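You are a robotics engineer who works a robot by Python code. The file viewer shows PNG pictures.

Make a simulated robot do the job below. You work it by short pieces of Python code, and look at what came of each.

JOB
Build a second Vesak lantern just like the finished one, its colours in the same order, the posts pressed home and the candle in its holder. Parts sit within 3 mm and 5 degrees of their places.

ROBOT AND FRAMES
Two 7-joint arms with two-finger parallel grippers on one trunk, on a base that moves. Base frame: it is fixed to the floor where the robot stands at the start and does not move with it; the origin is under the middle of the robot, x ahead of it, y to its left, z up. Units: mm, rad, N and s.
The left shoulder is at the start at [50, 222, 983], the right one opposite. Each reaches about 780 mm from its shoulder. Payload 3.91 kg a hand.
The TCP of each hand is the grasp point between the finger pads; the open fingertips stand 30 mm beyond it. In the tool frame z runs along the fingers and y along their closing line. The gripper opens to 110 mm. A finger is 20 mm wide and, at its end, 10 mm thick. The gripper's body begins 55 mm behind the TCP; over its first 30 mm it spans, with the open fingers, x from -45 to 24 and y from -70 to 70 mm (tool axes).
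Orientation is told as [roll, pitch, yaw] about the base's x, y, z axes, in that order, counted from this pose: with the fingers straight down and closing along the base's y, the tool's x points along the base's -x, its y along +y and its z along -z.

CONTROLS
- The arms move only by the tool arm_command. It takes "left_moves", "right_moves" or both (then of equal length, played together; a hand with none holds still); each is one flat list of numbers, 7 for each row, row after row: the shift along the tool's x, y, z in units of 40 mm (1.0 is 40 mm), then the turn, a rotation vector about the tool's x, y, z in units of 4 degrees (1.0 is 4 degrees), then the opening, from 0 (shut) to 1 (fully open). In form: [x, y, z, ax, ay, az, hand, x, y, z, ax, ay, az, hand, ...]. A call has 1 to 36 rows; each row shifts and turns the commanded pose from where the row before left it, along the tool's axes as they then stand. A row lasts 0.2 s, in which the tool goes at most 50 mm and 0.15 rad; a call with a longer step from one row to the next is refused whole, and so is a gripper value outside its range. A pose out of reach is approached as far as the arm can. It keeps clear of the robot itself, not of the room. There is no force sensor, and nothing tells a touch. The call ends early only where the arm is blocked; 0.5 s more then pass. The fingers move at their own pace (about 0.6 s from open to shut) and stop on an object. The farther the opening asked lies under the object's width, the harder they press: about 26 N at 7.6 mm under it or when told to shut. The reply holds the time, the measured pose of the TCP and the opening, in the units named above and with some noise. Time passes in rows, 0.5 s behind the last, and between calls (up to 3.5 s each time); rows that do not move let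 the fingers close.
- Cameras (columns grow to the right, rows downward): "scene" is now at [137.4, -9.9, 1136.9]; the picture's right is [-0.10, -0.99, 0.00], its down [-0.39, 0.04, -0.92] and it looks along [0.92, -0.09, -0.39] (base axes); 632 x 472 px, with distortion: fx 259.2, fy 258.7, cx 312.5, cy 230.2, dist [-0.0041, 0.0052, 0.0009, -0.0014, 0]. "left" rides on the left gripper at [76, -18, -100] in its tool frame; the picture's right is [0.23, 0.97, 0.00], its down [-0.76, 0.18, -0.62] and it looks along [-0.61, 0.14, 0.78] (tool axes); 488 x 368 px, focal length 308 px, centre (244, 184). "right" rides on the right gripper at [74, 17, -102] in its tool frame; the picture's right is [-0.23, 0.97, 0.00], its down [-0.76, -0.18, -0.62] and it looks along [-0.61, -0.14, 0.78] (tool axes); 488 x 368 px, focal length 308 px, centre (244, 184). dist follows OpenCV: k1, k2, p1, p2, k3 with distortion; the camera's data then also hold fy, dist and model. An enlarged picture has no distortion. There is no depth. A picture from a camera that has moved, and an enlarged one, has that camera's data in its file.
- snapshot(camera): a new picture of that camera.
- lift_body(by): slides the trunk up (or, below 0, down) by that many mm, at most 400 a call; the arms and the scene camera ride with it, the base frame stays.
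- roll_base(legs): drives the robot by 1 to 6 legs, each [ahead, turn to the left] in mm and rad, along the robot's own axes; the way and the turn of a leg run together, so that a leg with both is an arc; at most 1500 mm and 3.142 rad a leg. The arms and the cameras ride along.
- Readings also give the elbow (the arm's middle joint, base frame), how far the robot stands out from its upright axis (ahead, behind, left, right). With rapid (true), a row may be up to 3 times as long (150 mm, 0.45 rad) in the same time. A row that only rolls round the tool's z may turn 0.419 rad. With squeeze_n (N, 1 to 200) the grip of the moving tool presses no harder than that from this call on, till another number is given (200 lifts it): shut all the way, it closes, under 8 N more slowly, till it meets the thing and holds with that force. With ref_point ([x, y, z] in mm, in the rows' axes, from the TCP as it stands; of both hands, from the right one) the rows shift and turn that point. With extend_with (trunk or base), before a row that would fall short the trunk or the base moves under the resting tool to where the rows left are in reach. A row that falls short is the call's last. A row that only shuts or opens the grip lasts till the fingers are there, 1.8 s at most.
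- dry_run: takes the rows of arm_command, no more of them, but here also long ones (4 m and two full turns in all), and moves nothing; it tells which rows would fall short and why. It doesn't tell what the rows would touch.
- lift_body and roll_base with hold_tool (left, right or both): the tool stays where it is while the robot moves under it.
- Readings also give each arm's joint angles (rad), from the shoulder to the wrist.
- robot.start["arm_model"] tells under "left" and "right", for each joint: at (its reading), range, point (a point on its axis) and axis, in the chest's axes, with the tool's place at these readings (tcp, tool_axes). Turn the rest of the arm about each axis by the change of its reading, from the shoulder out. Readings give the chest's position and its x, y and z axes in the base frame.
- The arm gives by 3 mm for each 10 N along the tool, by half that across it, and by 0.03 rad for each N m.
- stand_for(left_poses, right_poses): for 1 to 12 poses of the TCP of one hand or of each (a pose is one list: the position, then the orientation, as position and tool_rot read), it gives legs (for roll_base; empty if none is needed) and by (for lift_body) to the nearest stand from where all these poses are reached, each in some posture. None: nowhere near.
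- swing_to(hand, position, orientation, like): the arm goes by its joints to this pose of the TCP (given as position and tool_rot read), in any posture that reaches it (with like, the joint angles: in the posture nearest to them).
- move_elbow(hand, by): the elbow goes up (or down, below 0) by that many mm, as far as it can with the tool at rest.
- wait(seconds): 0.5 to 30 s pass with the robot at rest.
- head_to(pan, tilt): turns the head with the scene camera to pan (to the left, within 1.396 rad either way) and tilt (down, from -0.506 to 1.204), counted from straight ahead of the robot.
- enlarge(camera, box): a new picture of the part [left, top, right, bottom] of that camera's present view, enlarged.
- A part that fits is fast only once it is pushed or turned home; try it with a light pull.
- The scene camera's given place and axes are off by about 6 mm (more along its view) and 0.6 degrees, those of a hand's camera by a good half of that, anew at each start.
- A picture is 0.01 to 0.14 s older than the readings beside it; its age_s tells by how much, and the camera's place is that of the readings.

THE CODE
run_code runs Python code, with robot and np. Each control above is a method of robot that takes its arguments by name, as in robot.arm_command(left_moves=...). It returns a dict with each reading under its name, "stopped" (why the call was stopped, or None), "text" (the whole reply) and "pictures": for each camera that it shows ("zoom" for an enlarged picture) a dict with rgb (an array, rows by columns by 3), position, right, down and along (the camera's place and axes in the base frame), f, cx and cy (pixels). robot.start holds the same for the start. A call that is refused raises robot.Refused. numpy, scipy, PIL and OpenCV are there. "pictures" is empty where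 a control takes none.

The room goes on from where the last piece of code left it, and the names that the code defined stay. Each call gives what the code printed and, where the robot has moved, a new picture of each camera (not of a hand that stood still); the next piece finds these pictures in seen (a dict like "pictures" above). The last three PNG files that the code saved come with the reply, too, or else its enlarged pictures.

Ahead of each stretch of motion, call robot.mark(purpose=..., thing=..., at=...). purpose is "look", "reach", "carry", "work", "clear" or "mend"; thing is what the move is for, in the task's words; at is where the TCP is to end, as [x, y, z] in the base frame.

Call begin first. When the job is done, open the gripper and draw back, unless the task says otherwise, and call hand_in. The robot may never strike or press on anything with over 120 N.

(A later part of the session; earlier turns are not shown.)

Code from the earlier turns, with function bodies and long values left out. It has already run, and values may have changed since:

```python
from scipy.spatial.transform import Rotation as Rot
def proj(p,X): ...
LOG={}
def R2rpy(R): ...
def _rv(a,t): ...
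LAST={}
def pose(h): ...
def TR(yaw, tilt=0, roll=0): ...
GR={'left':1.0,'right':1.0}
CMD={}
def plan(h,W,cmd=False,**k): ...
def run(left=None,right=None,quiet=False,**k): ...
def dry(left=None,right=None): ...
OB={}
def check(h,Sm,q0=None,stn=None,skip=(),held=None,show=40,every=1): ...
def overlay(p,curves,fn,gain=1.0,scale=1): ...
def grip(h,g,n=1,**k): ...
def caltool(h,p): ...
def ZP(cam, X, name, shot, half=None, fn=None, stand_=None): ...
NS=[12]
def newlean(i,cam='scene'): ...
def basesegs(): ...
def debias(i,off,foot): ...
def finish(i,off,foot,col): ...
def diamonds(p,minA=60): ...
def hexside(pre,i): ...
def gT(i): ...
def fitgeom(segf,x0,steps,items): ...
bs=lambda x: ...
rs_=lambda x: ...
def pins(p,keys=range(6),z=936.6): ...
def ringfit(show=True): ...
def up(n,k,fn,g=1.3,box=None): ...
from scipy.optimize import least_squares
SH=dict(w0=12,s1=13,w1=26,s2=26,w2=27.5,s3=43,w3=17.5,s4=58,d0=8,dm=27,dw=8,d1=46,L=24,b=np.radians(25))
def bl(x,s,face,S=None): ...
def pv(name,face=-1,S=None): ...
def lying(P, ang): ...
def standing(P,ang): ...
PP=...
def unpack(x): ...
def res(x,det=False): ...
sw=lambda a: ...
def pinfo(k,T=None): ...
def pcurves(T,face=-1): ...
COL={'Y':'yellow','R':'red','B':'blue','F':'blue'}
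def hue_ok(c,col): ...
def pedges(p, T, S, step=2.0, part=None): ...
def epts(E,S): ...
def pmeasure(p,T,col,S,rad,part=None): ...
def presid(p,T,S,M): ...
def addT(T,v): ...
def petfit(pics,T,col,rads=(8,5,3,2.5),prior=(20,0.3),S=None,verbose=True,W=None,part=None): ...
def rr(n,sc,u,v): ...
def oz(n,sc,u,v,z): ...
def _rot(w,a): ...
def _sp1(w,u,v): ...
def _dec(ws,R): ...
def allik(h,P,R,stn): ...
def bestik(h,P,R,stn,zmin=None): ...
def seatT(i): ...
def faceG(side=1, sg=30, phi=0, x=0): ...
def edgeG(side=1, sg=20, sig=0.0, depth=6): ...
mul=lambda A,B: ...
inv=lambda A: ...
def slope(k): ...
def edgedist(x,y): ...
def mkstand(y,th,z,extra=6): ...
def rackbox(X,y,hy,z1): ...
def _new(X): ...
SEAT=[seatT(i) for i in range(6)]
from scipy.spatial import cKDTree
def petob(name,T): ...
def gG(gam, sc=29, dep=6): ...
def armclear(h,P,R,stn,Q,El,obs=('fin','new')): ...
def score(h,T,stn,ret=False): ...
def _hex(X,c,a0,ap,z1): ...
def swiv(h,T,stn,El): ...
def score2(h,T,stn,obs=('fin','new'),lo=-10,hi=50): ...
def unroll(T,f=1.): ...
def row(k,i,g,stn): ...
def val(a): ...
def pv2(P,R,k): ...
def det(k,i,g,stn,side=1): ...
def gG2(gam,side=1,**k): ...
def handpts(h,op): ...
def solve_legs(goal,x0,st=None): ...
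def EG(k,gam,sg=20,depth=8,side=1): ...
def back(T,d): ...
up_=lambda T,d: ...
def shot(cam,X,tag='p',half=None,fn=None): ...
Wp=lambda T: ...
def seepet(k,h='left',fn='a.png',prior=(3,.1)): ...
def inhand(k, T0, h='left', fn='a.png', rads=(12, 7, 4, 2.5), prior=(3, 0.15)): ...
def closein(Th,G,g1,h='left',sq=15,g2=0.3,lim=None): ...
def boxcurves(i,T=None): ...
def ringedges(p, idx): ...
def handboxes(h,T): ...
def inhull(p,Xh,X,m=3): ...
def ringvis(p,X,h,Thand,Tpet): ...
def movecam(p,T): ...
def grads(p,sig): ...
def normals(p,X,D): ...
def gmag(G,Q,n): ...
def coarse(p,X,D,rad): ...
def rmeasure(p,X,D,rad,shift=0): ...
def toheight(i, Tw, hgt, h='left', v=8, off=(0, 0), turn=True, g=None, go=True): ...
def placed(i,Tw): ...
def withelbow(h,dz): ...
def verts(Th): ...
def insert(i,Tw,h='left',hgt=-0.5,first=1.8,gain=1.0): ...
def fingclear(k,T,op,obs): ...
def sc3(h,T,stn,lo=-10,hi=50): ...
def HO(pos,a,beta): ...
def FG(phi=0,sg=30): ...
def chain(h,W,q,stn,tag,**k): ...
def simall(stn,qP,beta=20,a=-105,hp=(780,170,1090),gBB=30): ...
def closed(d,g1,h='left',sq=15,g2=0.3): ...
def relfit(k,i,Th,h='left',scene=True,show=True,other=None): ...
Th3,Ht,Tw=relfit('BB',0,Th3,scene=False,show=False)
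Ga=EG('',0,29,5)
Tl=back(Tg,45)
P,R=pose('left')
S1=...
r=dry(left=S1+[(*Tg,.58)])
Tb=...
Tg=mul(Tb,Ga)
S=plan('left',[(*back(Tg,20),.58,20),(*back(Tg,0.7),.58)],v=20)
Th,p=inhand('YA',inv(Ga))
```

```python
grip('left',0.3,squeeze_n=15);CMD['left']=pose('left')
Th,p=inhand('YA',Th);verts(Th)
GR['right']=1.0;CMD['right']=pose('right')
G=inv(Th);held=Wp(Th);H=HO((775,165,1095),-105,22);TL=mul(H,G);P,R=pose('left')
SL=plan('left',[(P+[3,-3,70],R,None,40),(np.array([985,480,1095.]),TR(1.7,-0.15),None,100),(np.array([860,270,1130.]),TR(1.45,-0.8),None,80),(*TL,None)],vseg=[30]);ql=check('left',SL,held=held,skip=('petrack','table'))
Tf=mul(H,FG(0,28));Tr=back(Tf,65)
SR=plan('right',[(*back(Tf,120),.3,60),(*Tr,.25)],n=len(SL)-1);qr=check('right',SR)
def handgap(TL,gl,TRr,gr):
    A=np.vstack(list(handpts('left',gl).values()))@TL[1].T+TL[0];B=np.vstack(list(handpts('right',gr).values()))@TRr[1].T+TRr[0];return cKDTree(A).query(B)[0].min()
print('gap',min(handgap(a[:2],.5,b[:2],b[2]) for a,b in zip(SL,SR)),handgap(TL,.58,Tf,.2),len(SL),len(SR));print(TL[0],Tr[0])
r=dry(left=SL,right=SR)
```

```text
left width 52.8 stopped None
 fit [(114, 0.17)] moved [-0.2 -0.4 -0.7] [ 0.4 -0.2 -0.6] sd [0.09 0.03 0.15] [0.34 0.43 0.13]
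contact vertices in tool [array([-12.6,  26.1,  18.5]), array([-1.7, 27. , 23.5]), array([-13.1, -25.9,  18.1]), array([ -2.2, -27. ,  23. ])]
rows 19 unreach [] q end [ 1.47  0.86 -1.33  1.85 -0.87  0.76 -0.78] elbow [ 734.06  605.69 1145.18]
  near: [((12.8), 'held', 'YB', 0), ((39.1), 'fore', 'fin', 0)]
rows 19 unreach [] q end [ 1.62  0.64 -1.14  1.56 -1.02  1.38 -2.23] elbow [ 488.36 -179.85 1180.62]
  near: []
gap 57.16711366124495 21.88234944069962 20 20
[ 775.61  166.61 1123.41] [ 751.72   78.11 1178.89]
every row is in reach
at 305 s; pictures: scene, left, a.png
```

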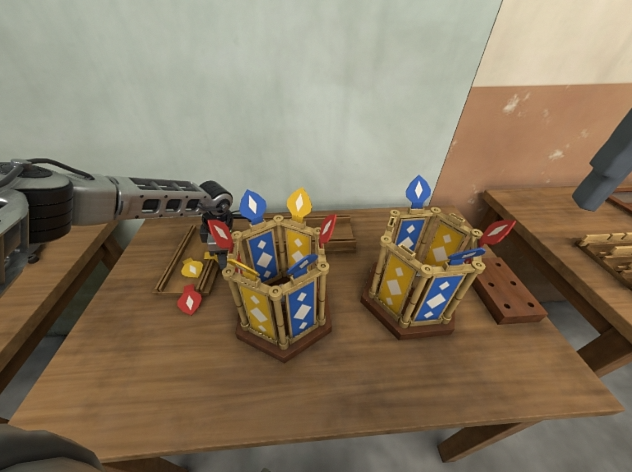

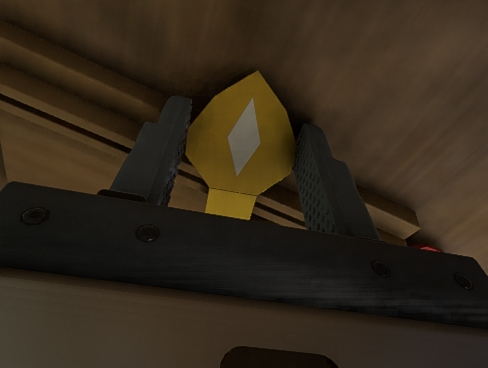

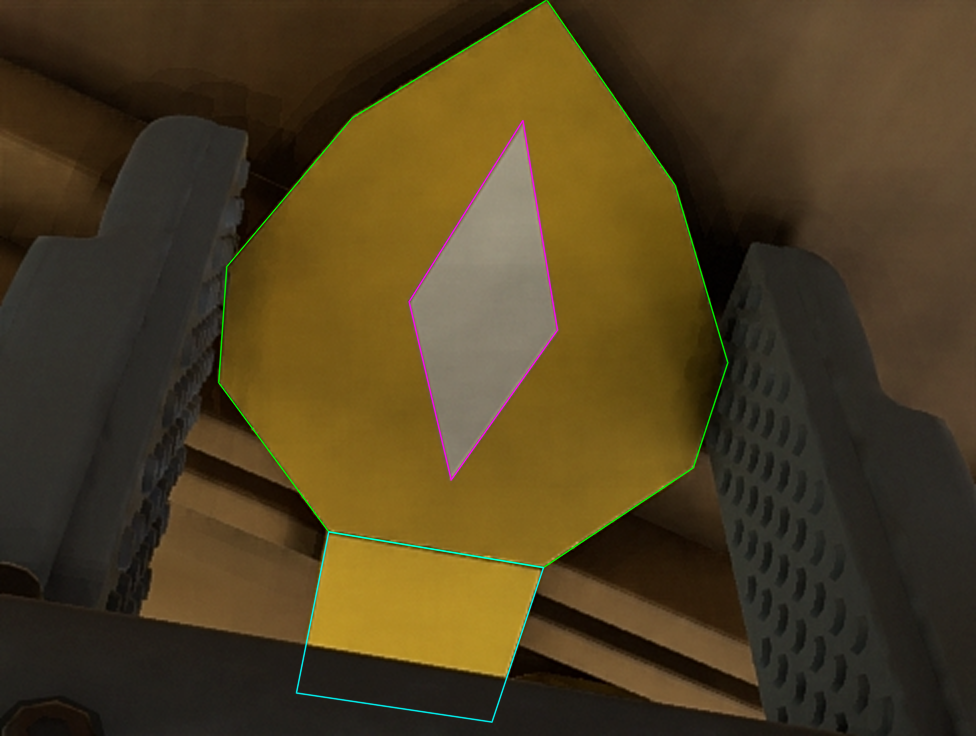

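```python
robot.mark(purpose='carry',thing='yellow petal',at=[float(a) for a in TL[0].round()])
run(left=SL,right=SR)
Th,p=inhand('YA',Th);Tw=mul(pose('left'),Th)
pr=shot('right',Wp(Tw),'pet',half=60);ps=shot('scene',np.vstack([Wp(Tw),pose('right')[0]]),'ho')
Tr_=petfit([pr],Tw,'yellow',rads=(12,8,5,3,2.5),prior=(2,.01));Ts_=petfit([ps],Tw,'yellow',rads=(10,6,4,2.5),prior=(2,.01))
overlay(pr,pcurves(Tr_)+pcurves(Tr_,1),'b.png',1.2,2.5);overlay(ps,pcurves(Ts_)+[np.array([[x_,y_*LAST['right_width']/2,30] for x_,y_ in((-10,1),(10,1),(10,-1),(-10,-1))])@pose('right')[1].T+pose('right')[0]],'c.png',1.1,2)
```

```text
left [776.1, 167.0, 1124.6] [-0.006, 1.18, 1.288] w 52.8 q [1.461, 0.864, -1.314, 1.841, -0.867, 0.773, -0.789] elb [736.2, 607.6, 1142.6]
right [751.0, 78.1, 1179.4] [0.818, -0.003, -0.265] w 27.8 q [1.684, 0.667, -1.246, 1.562, -0.953, 1.33, -2.26] elb [481.5, -184.8, 1197.9]
t 309.4 stand [ 342.2   284.9    -0.35 1163.4 ] stopped None
 err left [0.49 0.39 1.19] [-0.12  0.22 -0.25]
 err right [-0.72 -0.01  0.51] [-0.17 -0.13 -0.18]
["left joints allow a turn about the tool's z of: [2.443, -4.887]", "right joints allow a turn about the tool's z of: [5.934, -0.873]"]
 fit [(100, 0.25)] moved [ 0.3 -0.  -0.3] [ 1.1 -0.5  0.7] sd [0.14 0.05 0.23] [0.45 0.64 0.22]
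 fit [(64, 0.15)] moved [ 2.6  1.8 -0.6] [-0.2  1.7 -1.1] sd [0.4  0.37 0.52] [0.04 0.12 0.17]
 fit [(91, 0.14)] moved [ 3.8 -0.6 -1.8] [ 0.   2.  -1.4] sd [0.49 0.18 0.27] [0.11 0.14 0.17]
at 309 s; pictures: scene, right, left, a.png, b.png, c.png
```

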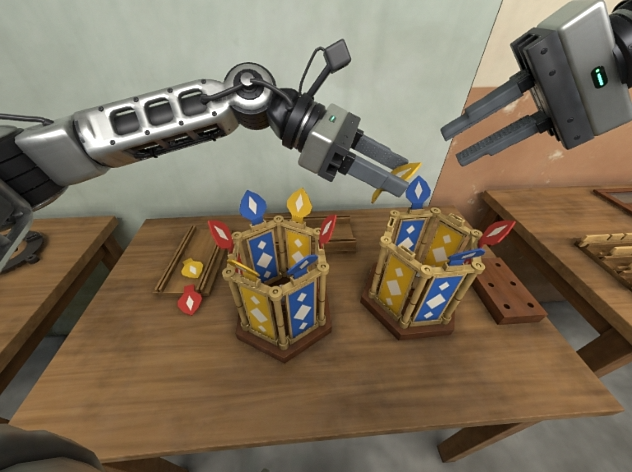

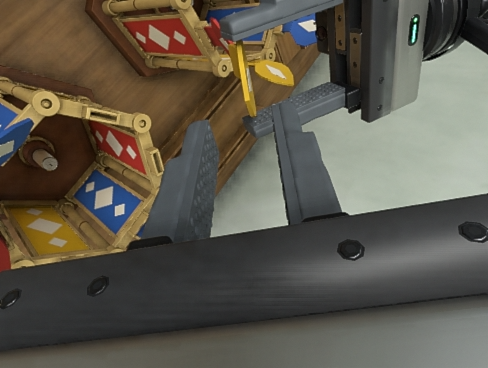

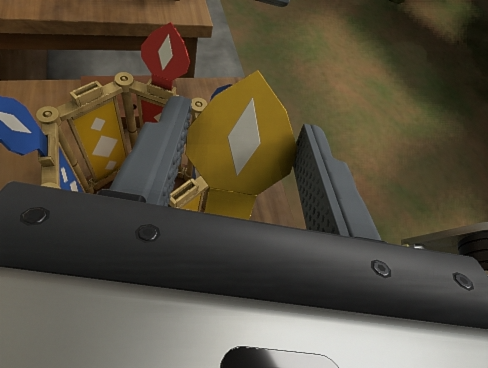

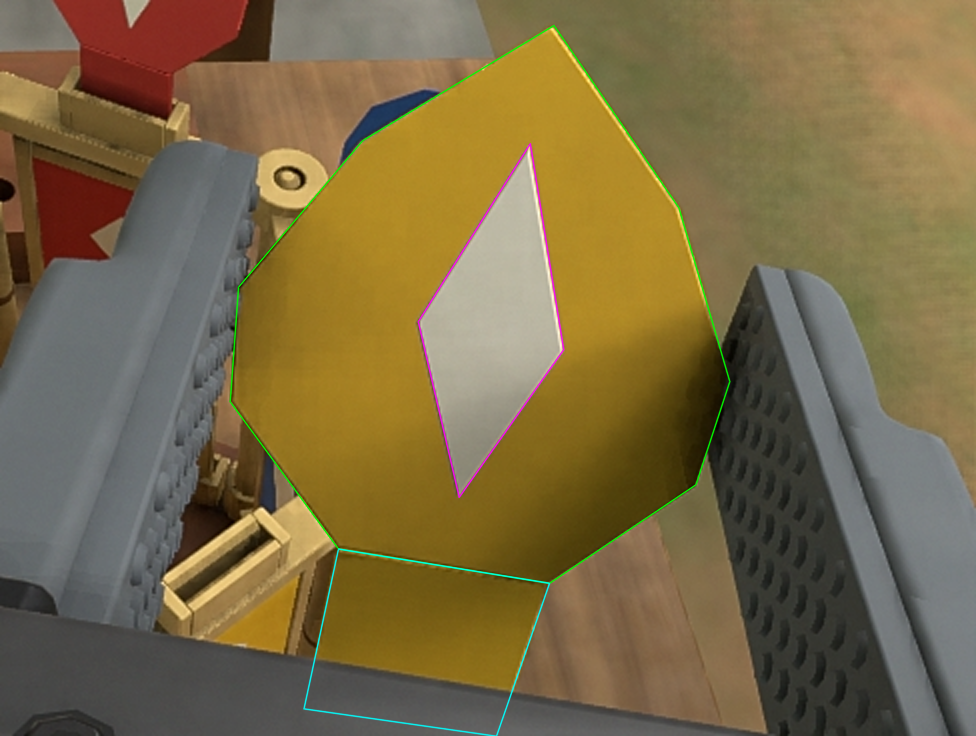

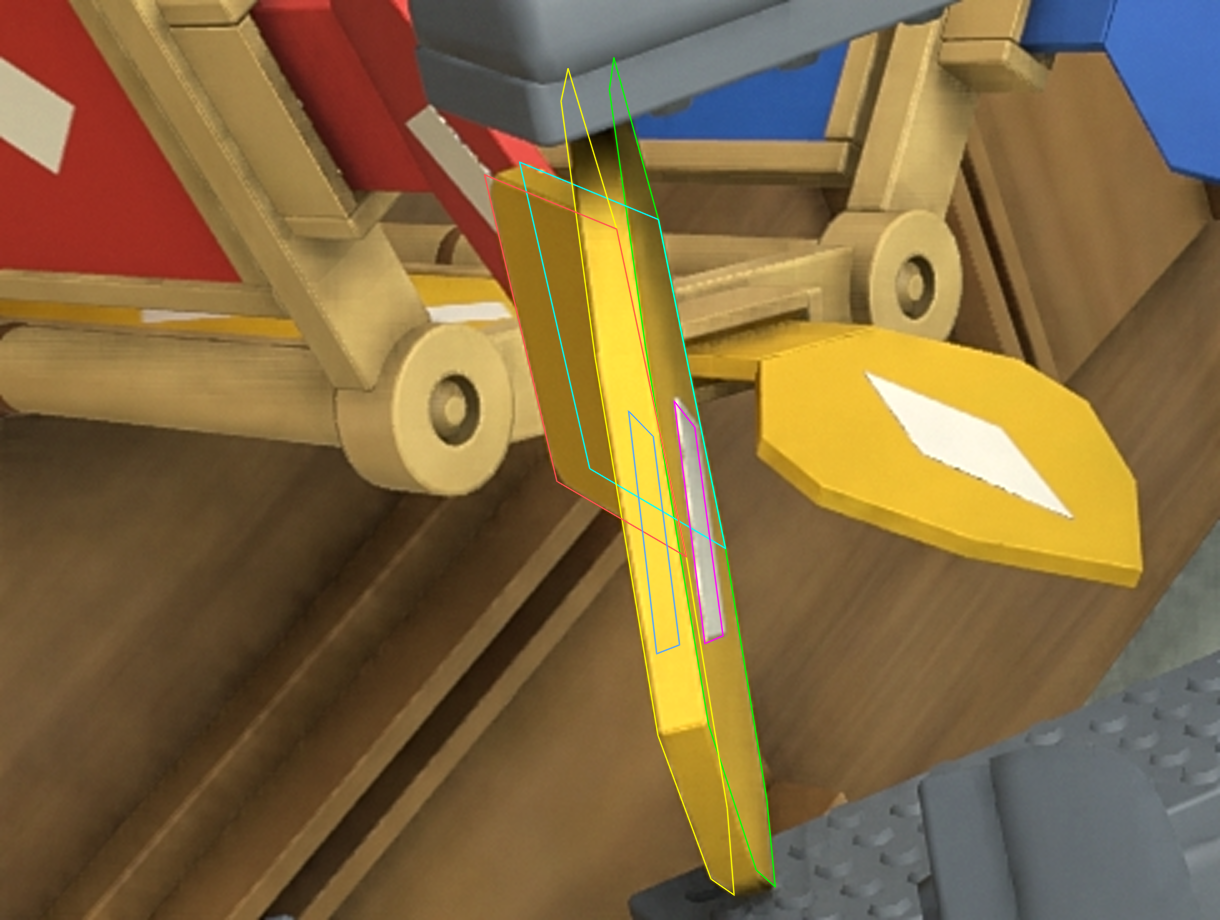

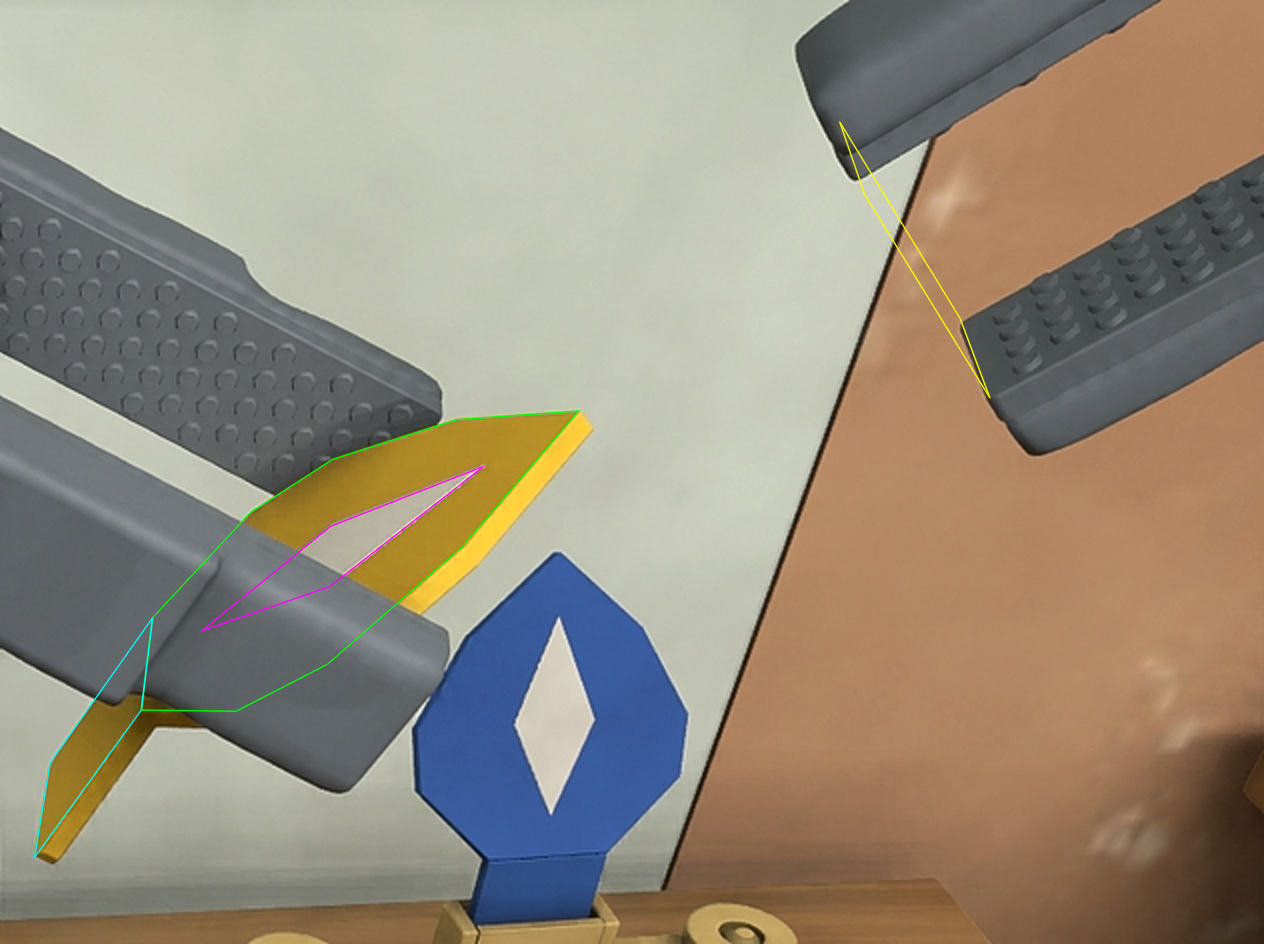

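```python
Gf=FG(0,28);Tf=mul(Tr_,Gf)
robot.mark(purpose='reach',thing='yellow petal',at=[float(a) for a in Tf[0].round()])
S=plan('right',[(*back(Tf,35),.2,15),(*Tf,.15)],v=20);run(right=S,squeeze_n=15)
Tq,p=inhand('YA',inv(Gf),h='right',rads=(10,6,4,2.5),prior=(2,.015));e=mul(Tq,Gf);print('offset in right tool',e[0].round(1),np.degrees(Rot.from_matrix(e[1]).as_rotvec()).round(1),'blade at s=40',(Tq[1]@bl(0,40,0)+Tq[0]).round(1))
```

```text
right [767.2, 127.0, 1135.0] [0.823, 0.018, -0.268] w 16.4 q [1.613, 0.571, -1.297, 1.593, -1.04, 1.197, -2.204] elb [507.0, -166.0, 1178.6]
t 310.8 stand [ 342.2   284.8    -0.35 1163.4 ] stopped None
 err right [-0.03  0.48 -0.77] [0.49 0.14 0.22]
["right joints allow a turn about the tool's z of: [6.109, -0.873]"]
 fit [(44, 0.19)] moved [ 4.8 -0.3 -5.4] [ 0.4 -0.1  0.5] sd [0.22 0.07 0.39] [0.07 0.27 0.11]
offset in right tool [ 4.9  0.1 -5.4] [ 0.4 -0.1  0.5] blade at s=40 [ 4.9 -0.  12.6]
at 311 s; pictures: scene, right, a.png
```

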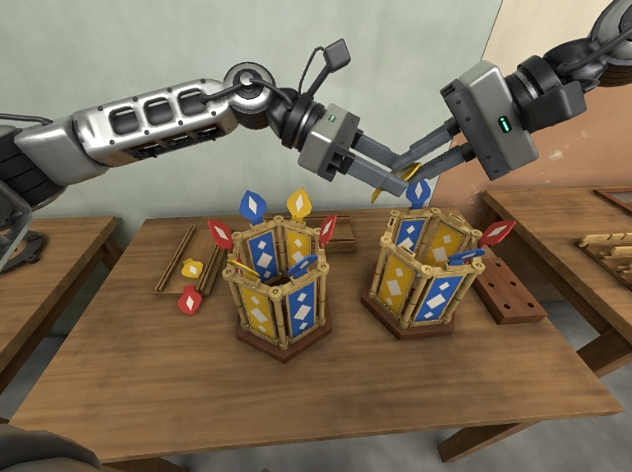

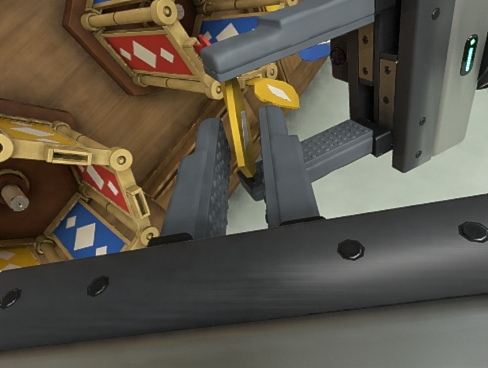

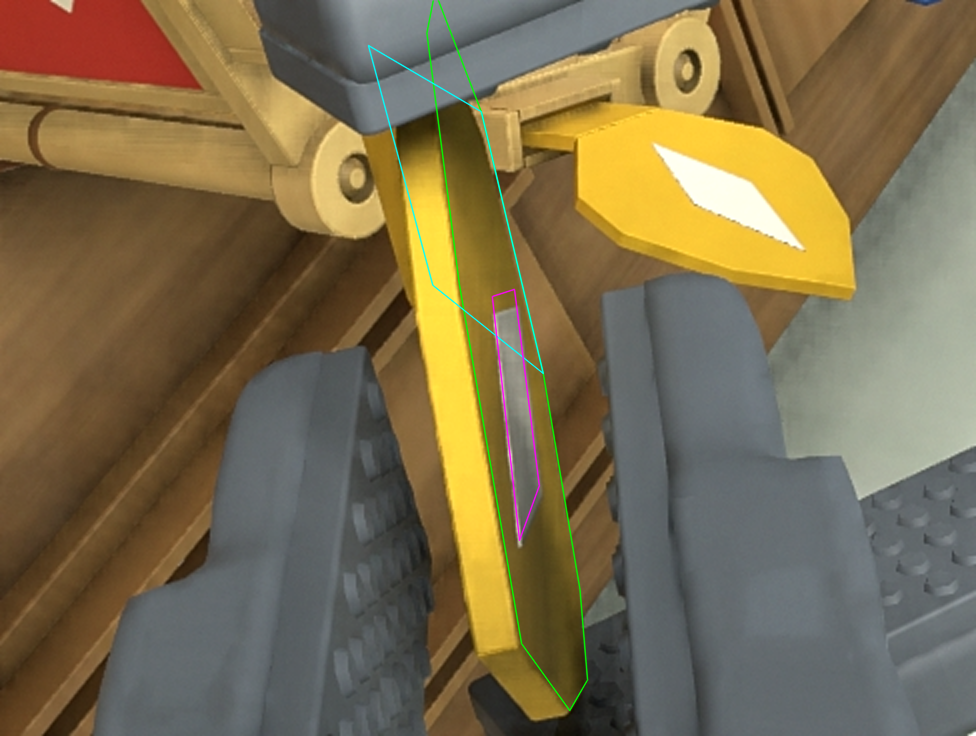

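```python
grip('right',0.0,squeeze_n=15);CMD['right']=pose('right')
Th2,p=inhand('YA',Th,fn='a.png')
Tw=mul(pose('left'),Th2);ps=shot('scene',np.vstack([Wp(Tw),pose('right')[0]]),'ho');Ts2=petfit([ps],Ts_,'yellow',rads=(6,4,2.5),prior=(2,.02))
P,R=pose('right');tipbox=lambda P,R,w:np.array([[x_,y_*(w/2+10),30] for x_,y_ in((-10,1),(10,1),(10,-1),(-10,-1))])@R.T+P
overlay(ps,pcurves(Ts2)+[tipbox(P,R,3)],'b.png',1.1,2)
Tq=mul(inv((P,R)),Ts2);print('by scene',mul(Tq,Gf)[0].round(1));Tq=mul(inv((P,R)),Tr_);print('by first look',mul(Tq,Gf)[0].round(1))
```

```text
right width 2.3 stopped None
 fit [(59, 0.23)] moved [-0.3  0.   0.3] [-0.3 -0.3 -0.3] sd [0.25 0.06 0.36] [0.7  0.91 0.39]
 fit [(50, 0.09)] moved [0.1 0.6 0.2] [0.2 0.1 0.1] sd [0.74 0.25 0.47] [0.12 0.17 0.16]
by scene [-2.  -1.4 -1.4]
by first look [-0.   0.5 -1.1]
at 312 s; pictures: scene, right, a.png, b.png
```

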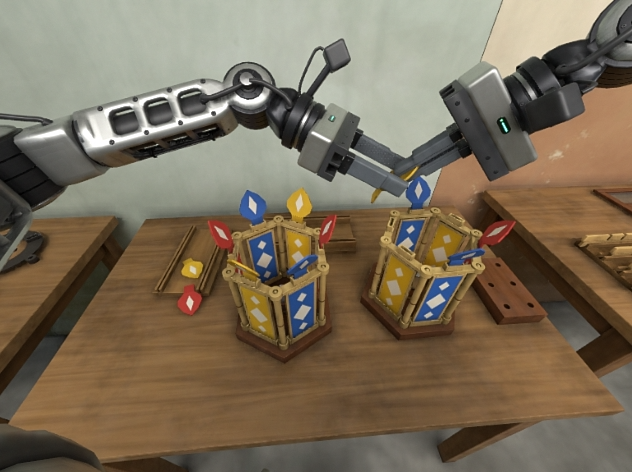

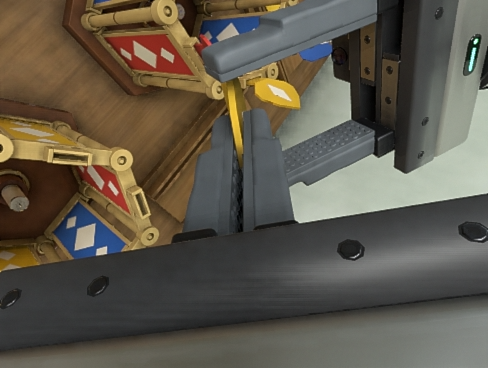

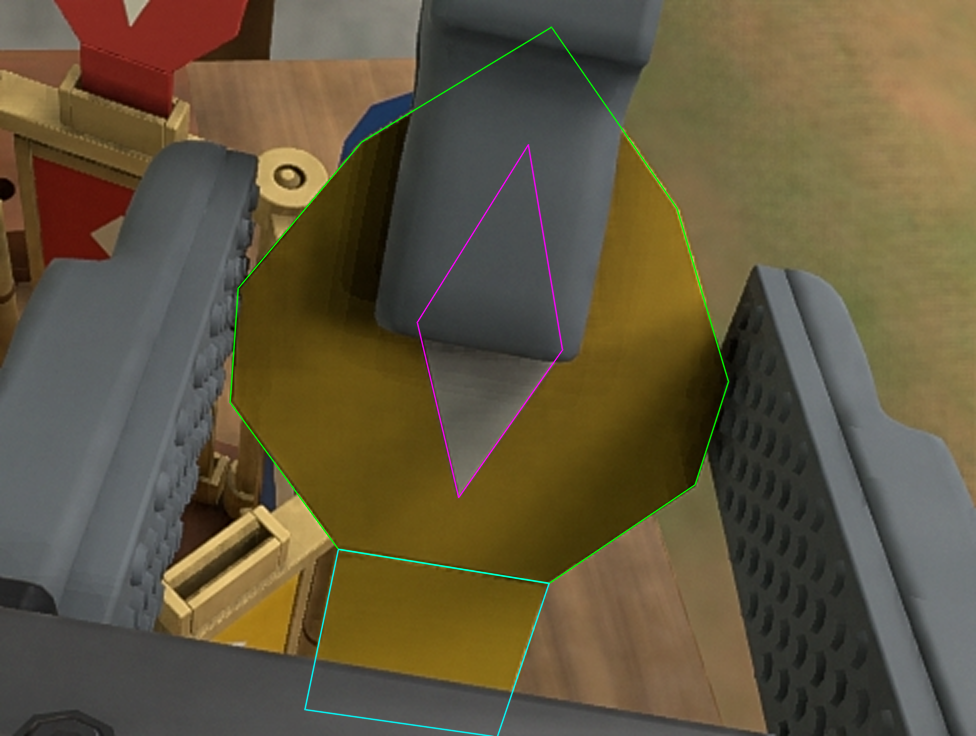

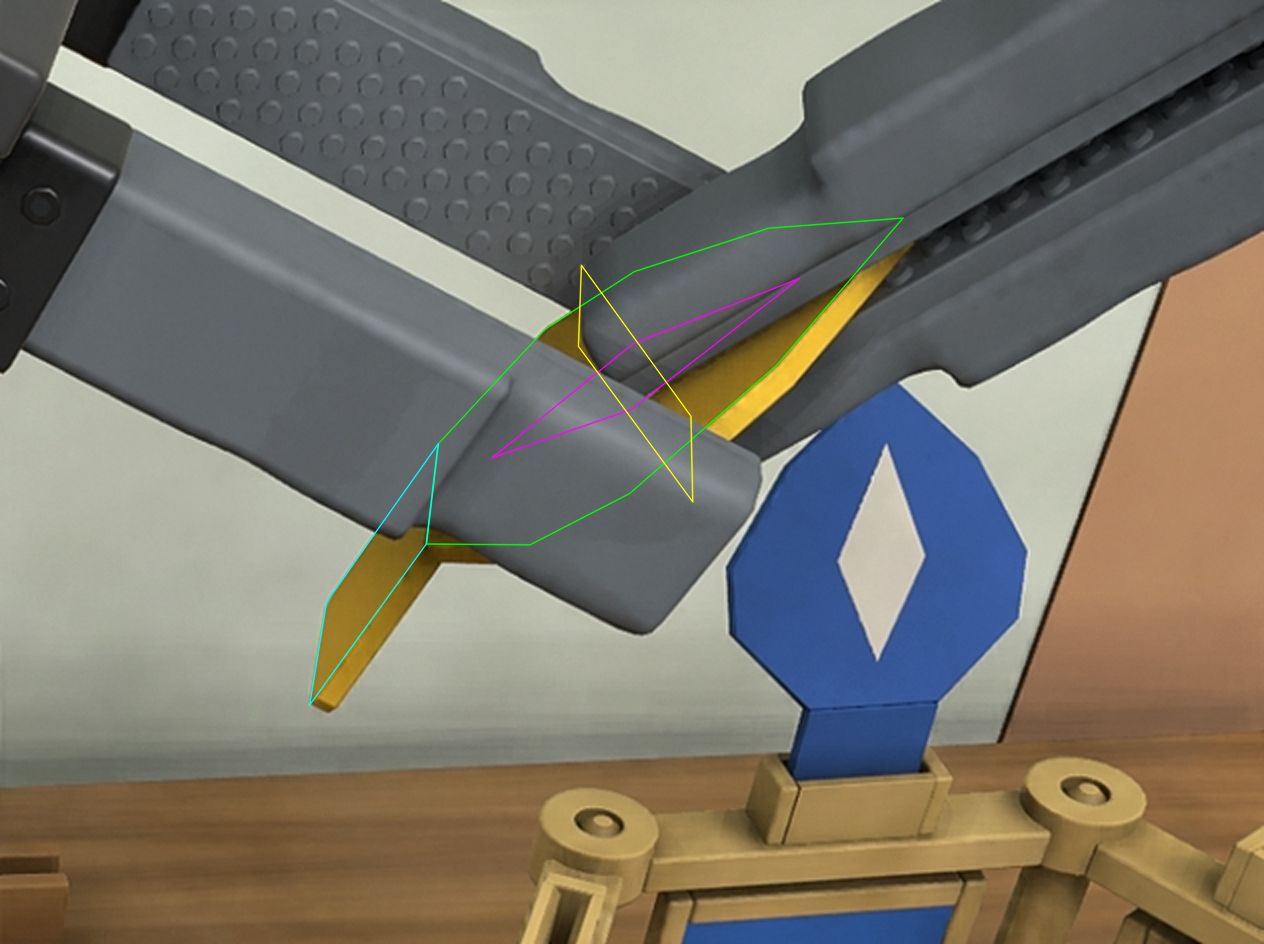

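```python
Tq=mul((np.array([-0.5,0,-1.5]),np.eye(3)),inv(Gf));Gq=inv(Tq);heldR=Wp(Tq)
Gy=EG('',36,20,3.6);Tgy=mul(PP['YB'],Gy);print(fingclear('YB',Tgy,.55,['RB','fin','petrack']))
def both(SL,SR):
    n=max(len(SL),len(SR));return SL+[SL[-1]]*(n-len(SL)),SR+[SR[-1]]*(n-len(SR))
P,R=pose('left');Pr,Rr=pose('right');Tp=mul(SEAT[4],Gq)
SL=plan('left',[(*back((P,R),55),.62,30),(np.array([860,400,1150.]),TR(1.1,-0.6),.6,100),(np.array([905,585,1070.]),TR(0.75,0.05),.56,90),(*back(Tgy,100),.56,50),(*back(Tgy,40),.56)],g0=.62,vseg=[25])
SR=plan('right',[(Pr+[5,-12,0],Tp[1]@np.eye(3),0.,30),(*up_(Tp,23),0.)],vseg=[None,22]);SR=[SR[0]]*4+SR
SL,SR=both(SL,SR);check('left',SL,skip=('YB',));check('right',SR,held=heldR)
print('gap',[int(handgap(a[:2],.62,b[:2],0.03)) for a,b in zip(SL,SR)][:16],len(SL))
print('held-left',[int(cKDTree(np.vstack(list(handpts('left',.62).values()))@a[1].T+a[0]).query(heldR@b[1].T+b[0])[0].min()) for a,b in zip(SL,SR)][:12])
r=dry(left=SL,right=SR)
```

```text
{'RB': 29.5, 'fin': 35.2, 'petrack': -0.2}
rows 28 unreach [] q end [ 1.26  1.25 -1.72  1.64 -2.07  1.12 -1.53] elbow [ 661.97  697.66 1125.5 ]
  near: [((19.5), 'cam', 'fin', 18), ((24.0), 'fing', 'petrack', 28)]
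rows 28 unreach [] q end [ 1.98  0.11 -1.88  1.6  -1.55  1.51  0.47] elbow [ 565.6   -49.66 1277.47]
  near: [((10.6), 'held', 'new', 28)]
gap [20, 21, 25, 43, 68, 106, 146, 188, 227, 248, 262, 280, 284, 282, 280, 287] 29
held-left [5, 5, 19, 42, 69, 103, 140, 178, 214, 245, 278, 286]
every row is in reach
at 312 s; pictures: scene
```

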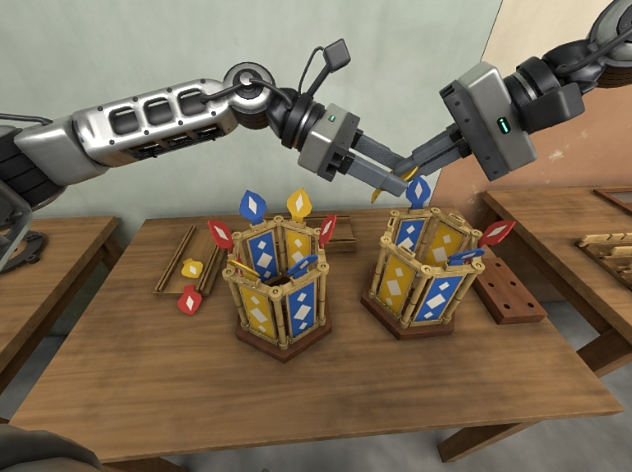

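```python
SL=plan('left',[(*back((P,R),55),.62,30),(np.array([870,410,1150.]),TR(1.1,-0.6),.6,100),(np.array([925,620,1060.]),TR(0.72,0.05),.56,90),(back(Tgy,85)[0]+[8,18,0],Tgy[1],.56,40),(*back(Tgy,40),.56)],g0=.62,vseg=[25])
SR=plan('right',[(Pr+[5,-12,0],Tp[1]@np.eye(3),0.,30),(*up_(Tp,23),0.)],vseg=[None,22]);SR=[SR[0]]*4+SR
SL,SR=both(SL,SR);check('left',SL,skip=('YB',));r=dry(left=SL,right=SR)
if r['text'].startswith('every'):
    robot.mark(purpose='carry',thing='yellow petal',at=[float(a) for a in Tp[0].round()])
    grip('left',.62);run(left=SL,right=SR)
    Tq2,Ht,Tw=relfit('YA',4,Tq,h='right')
```

```text
rows 28 unreach [] q end [ 1.25  1.25 -1.71  1.64 -2.07  1.12 -1.53] elbow [ 661.8   697.75 1125.12]
  near: [((24.0), 'fing', 'petrack', 28), ((27.9), 'cam', 'fin', 21)]
every row is in reach
left width 67.6 stopped None
left [908.5, 565.2, 821.3] [-0.01, -0.319, 0.678] w 61.8 q [1.234, 1.239, -1.7, 1.627, -2.073, 1.114, -1.524] elb [661.9, 698.1, 1126.8]
right [774.2, 112.3, 1043.9] [0.44, 0.0, -2.529] w 2.5 q [1.97, 0.12, -1.869, 1.606, -1.573, 1.518, 0.469] elb [569.3, -52.0, 1273.8]
t 318.3 stand [ 340.8   286.1    -0.35 1166.9 ] stopped None
 err left [ 0.03 -0.67 -0.85] [-0.44  0.03 -0.1 ]
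 err right [-1.4  -1.72  0.49] [-0.17 -0.12  0.07]
["left joints allow a turn about the tool's z of: [1.396, -4.538]", "right joints allow a turn about the tool's z of: [2.618, -3.316]"]
 n,med [(231, 0.29), (33, 0.2), (304, 0.3), (68, 0.33)] hand err [1.7 0.2 0.3] [-0.01  0.07 -0.05] in-hand [ 2.2 -0.2 -0.7] [ 0.  -0.7  0.3]
 TAB END: along 1.28 outward -1.13 above floor 24.44 (box top 12.4) | turn (about along, outward, up)  [-0.2  0.6 -0.6]
at 318 s; pictures: scene, right, left, a.png, b.png
```

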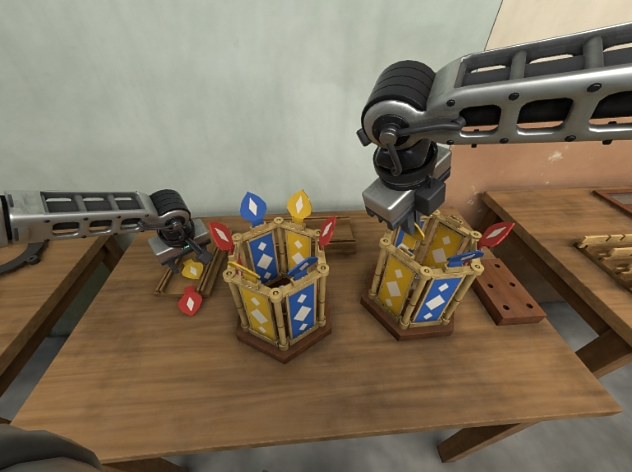

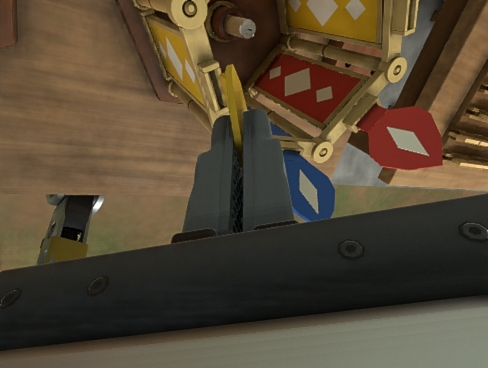

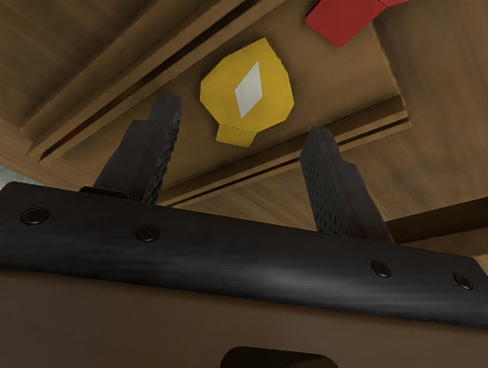

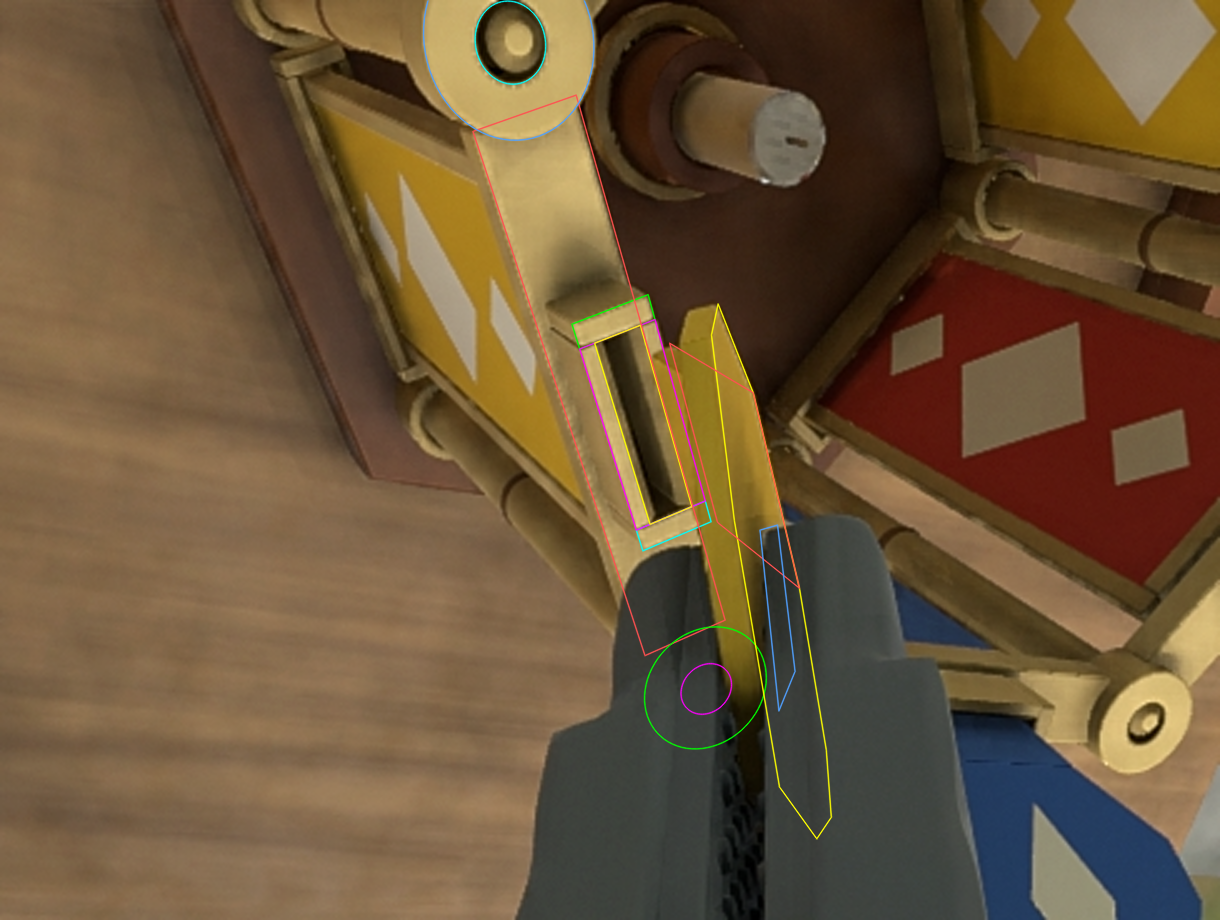

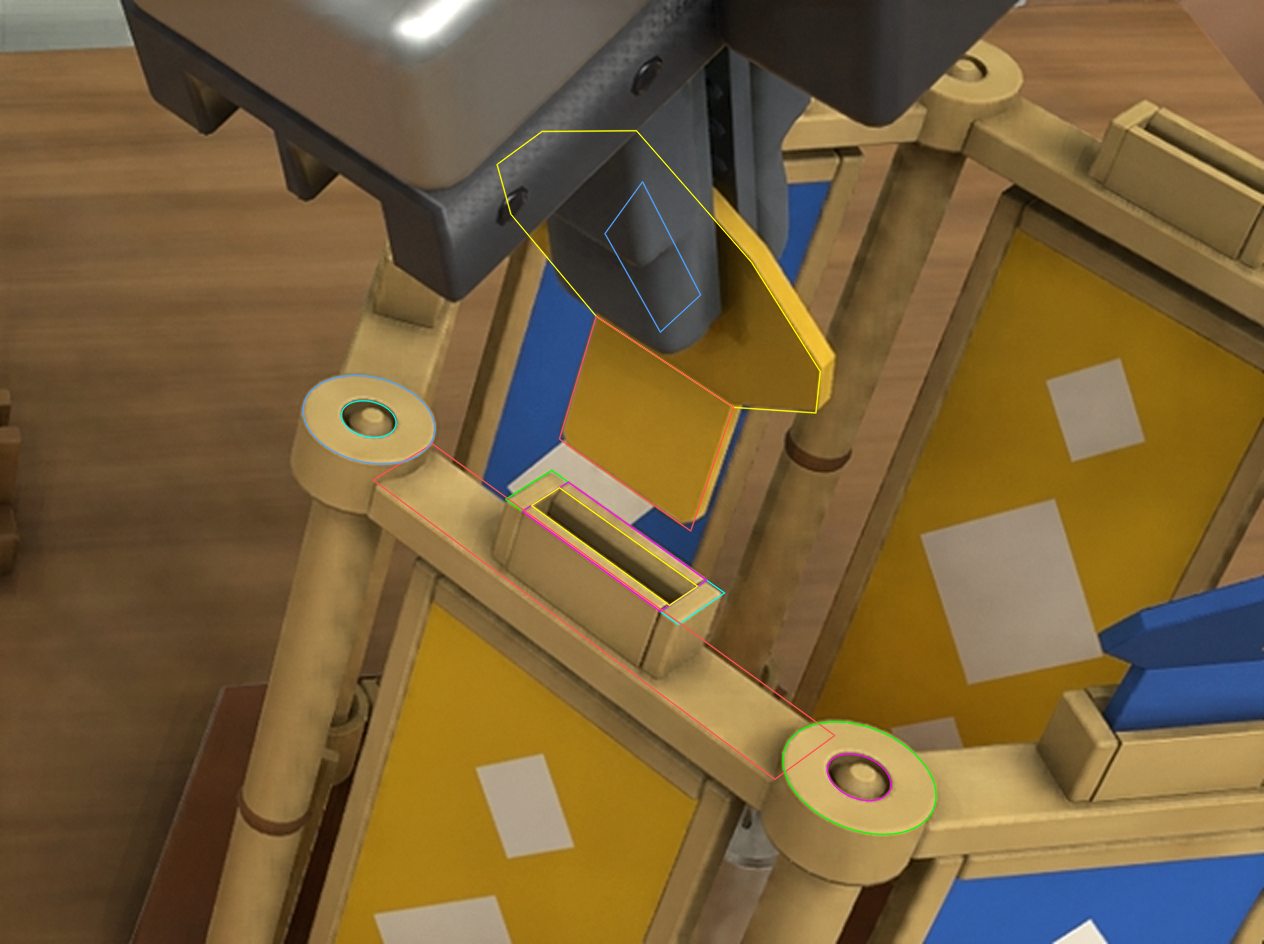

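```python
toheight(4,Tw,15.0,h='right',v=7)
Tq2,Ht,Tw=relfit('YA',4,Tq2,h='right')
```

```text
right [773.1, 112.9, 1035.6] [0.438, 0.012, -2.521] w 2.5 q [1.958, 0.134, -1.878, 1.632, -1.595, 1.496, 0.485] elb [566.4, -56.3, 1274.7]
t 319.2 stand [ 340.8   286.2    -0.35 1166.9 ] stopped None
 err right [1.27 1.19 1.1 ] [ 0.02 -0.11 -0.12]
["right joints allow a turn about the tool's z of: [2.443, -3.491]"]
 n,med [(207, 0.16), (34, 0.16), (199, 0.33), (63, 0.37)] hand err [ 1.3 -1.7  0.5] [ 0.08 -0.04 -0.02] in-hand [ 0.   0.1 -0.7] [ 0.1 -0.2 -0.1]
 TAB END: along 0.51 outward -0.87 above floor 16.92 (box top 12.4) | turn (about along, outward, up)  [ 0.  -0.  -0.1]
at 319 s; pictures: scene, right, a.png, b.png
```

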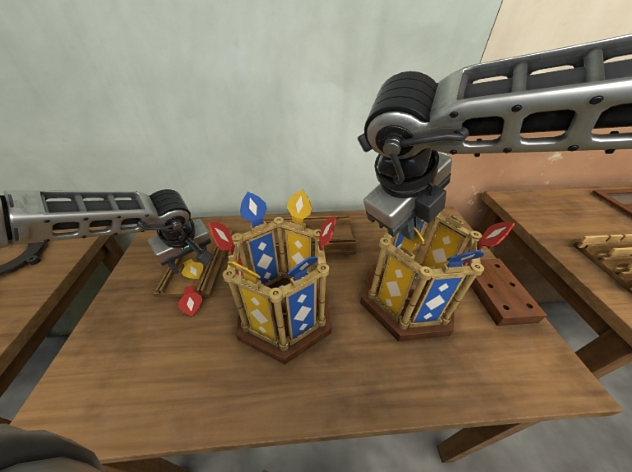

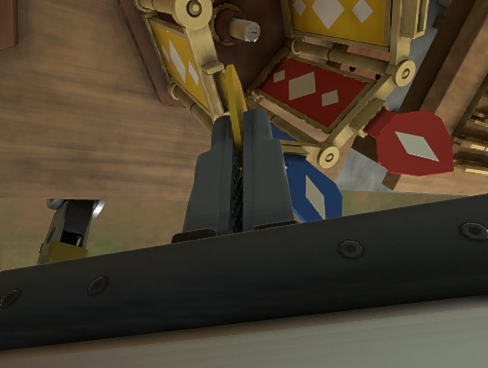

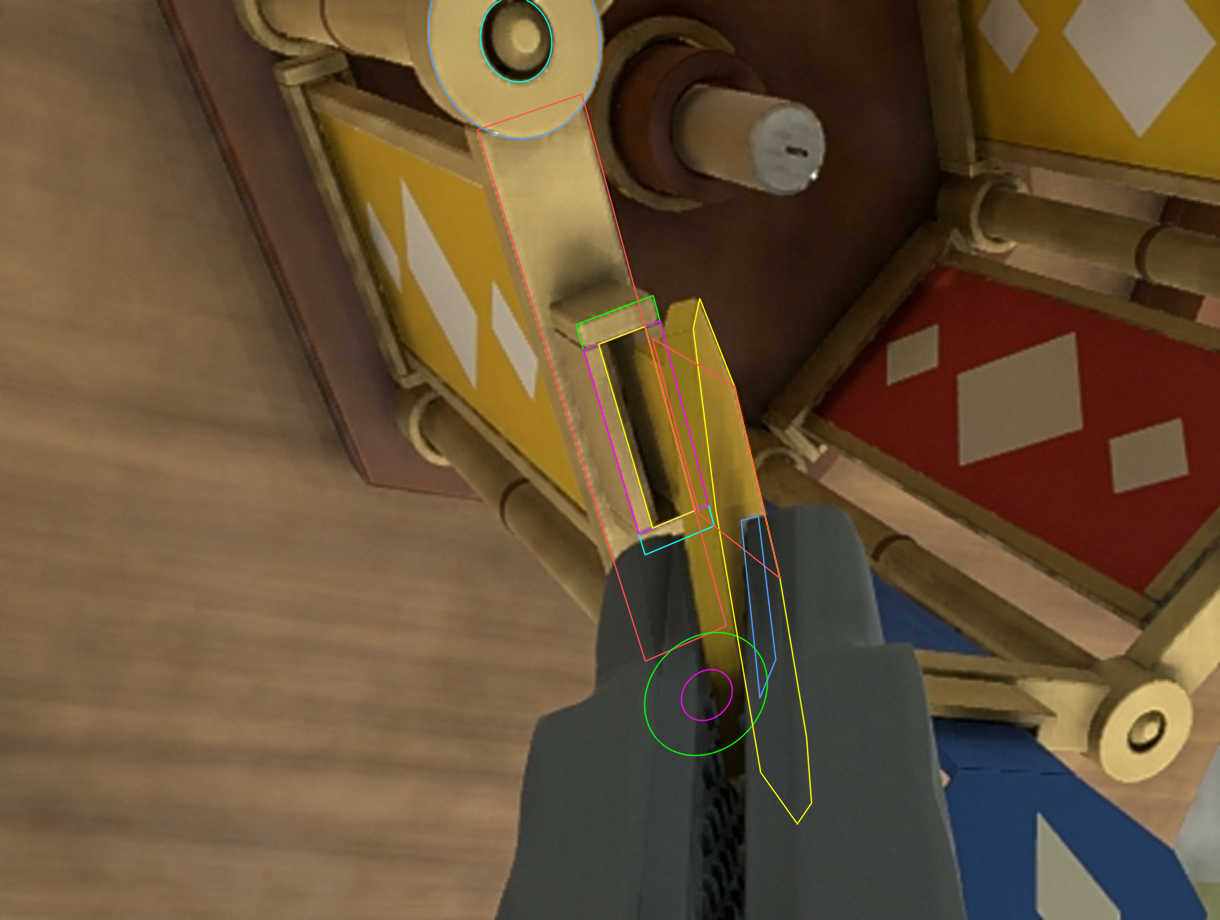

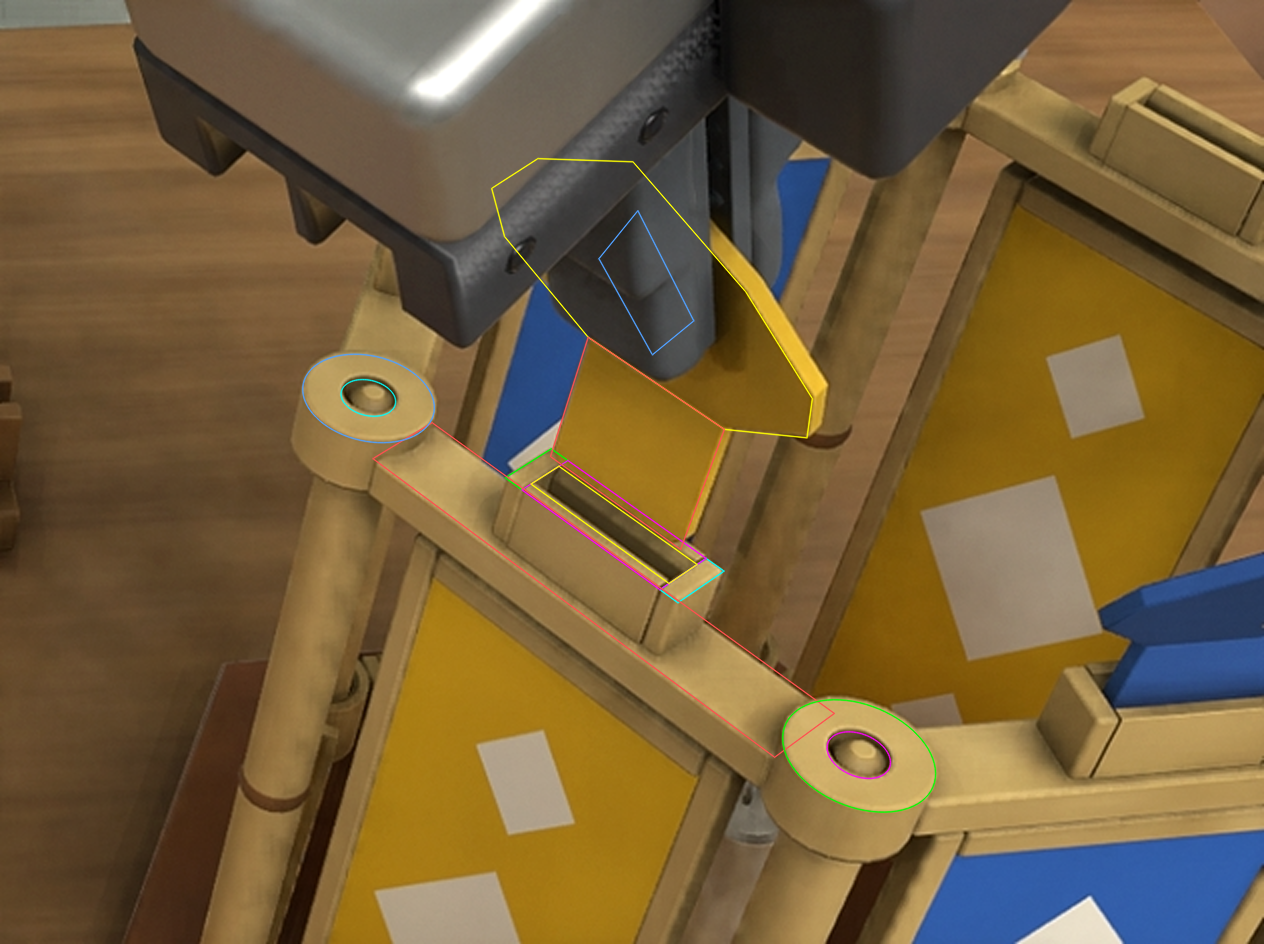

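```python
insert(4,Tw,h='right',hgt=0.3,first=3,gain=0.9)
Tq2,Ht,Tw=relfit('YA',4,Tq2,h='right')
```

```text
right [773.3, 112.0, 1019.7] [0.438, 0.012, -2.521] w 2.5 q [1.932, 0.129, -1.899, 1.641, -1.621, 1.473, 0.508] elb [570.3, -55.6, 1266.0]
t 320.5 stand [ 340.8   286.2    -0.35 1166.9 ] stopped None
 err right [ 1.03 -1.28  0.72] [-0.  0. -0.]
["right joints allow a turn about the tool's z of: [2.443, -3.491]"]
 n,med [(164, 0.29), (28, 0.14), (155, 0.36), (40, 0.37)] hand err [-0.1 -0.6 -0.6] [-0.05 -0.06 -0.03] in-hand [ 0.1  0.1 -0.4] [-0.1  0.2 -0.2]
 TAB END: along -0.37 outward -0.27 above floor 0.43 (box top 12.4) | turn (about along, outward, up)  [-0.2 -0.1  0.1]
at 321 s; pictures: scene, right, a.png, b.png
```

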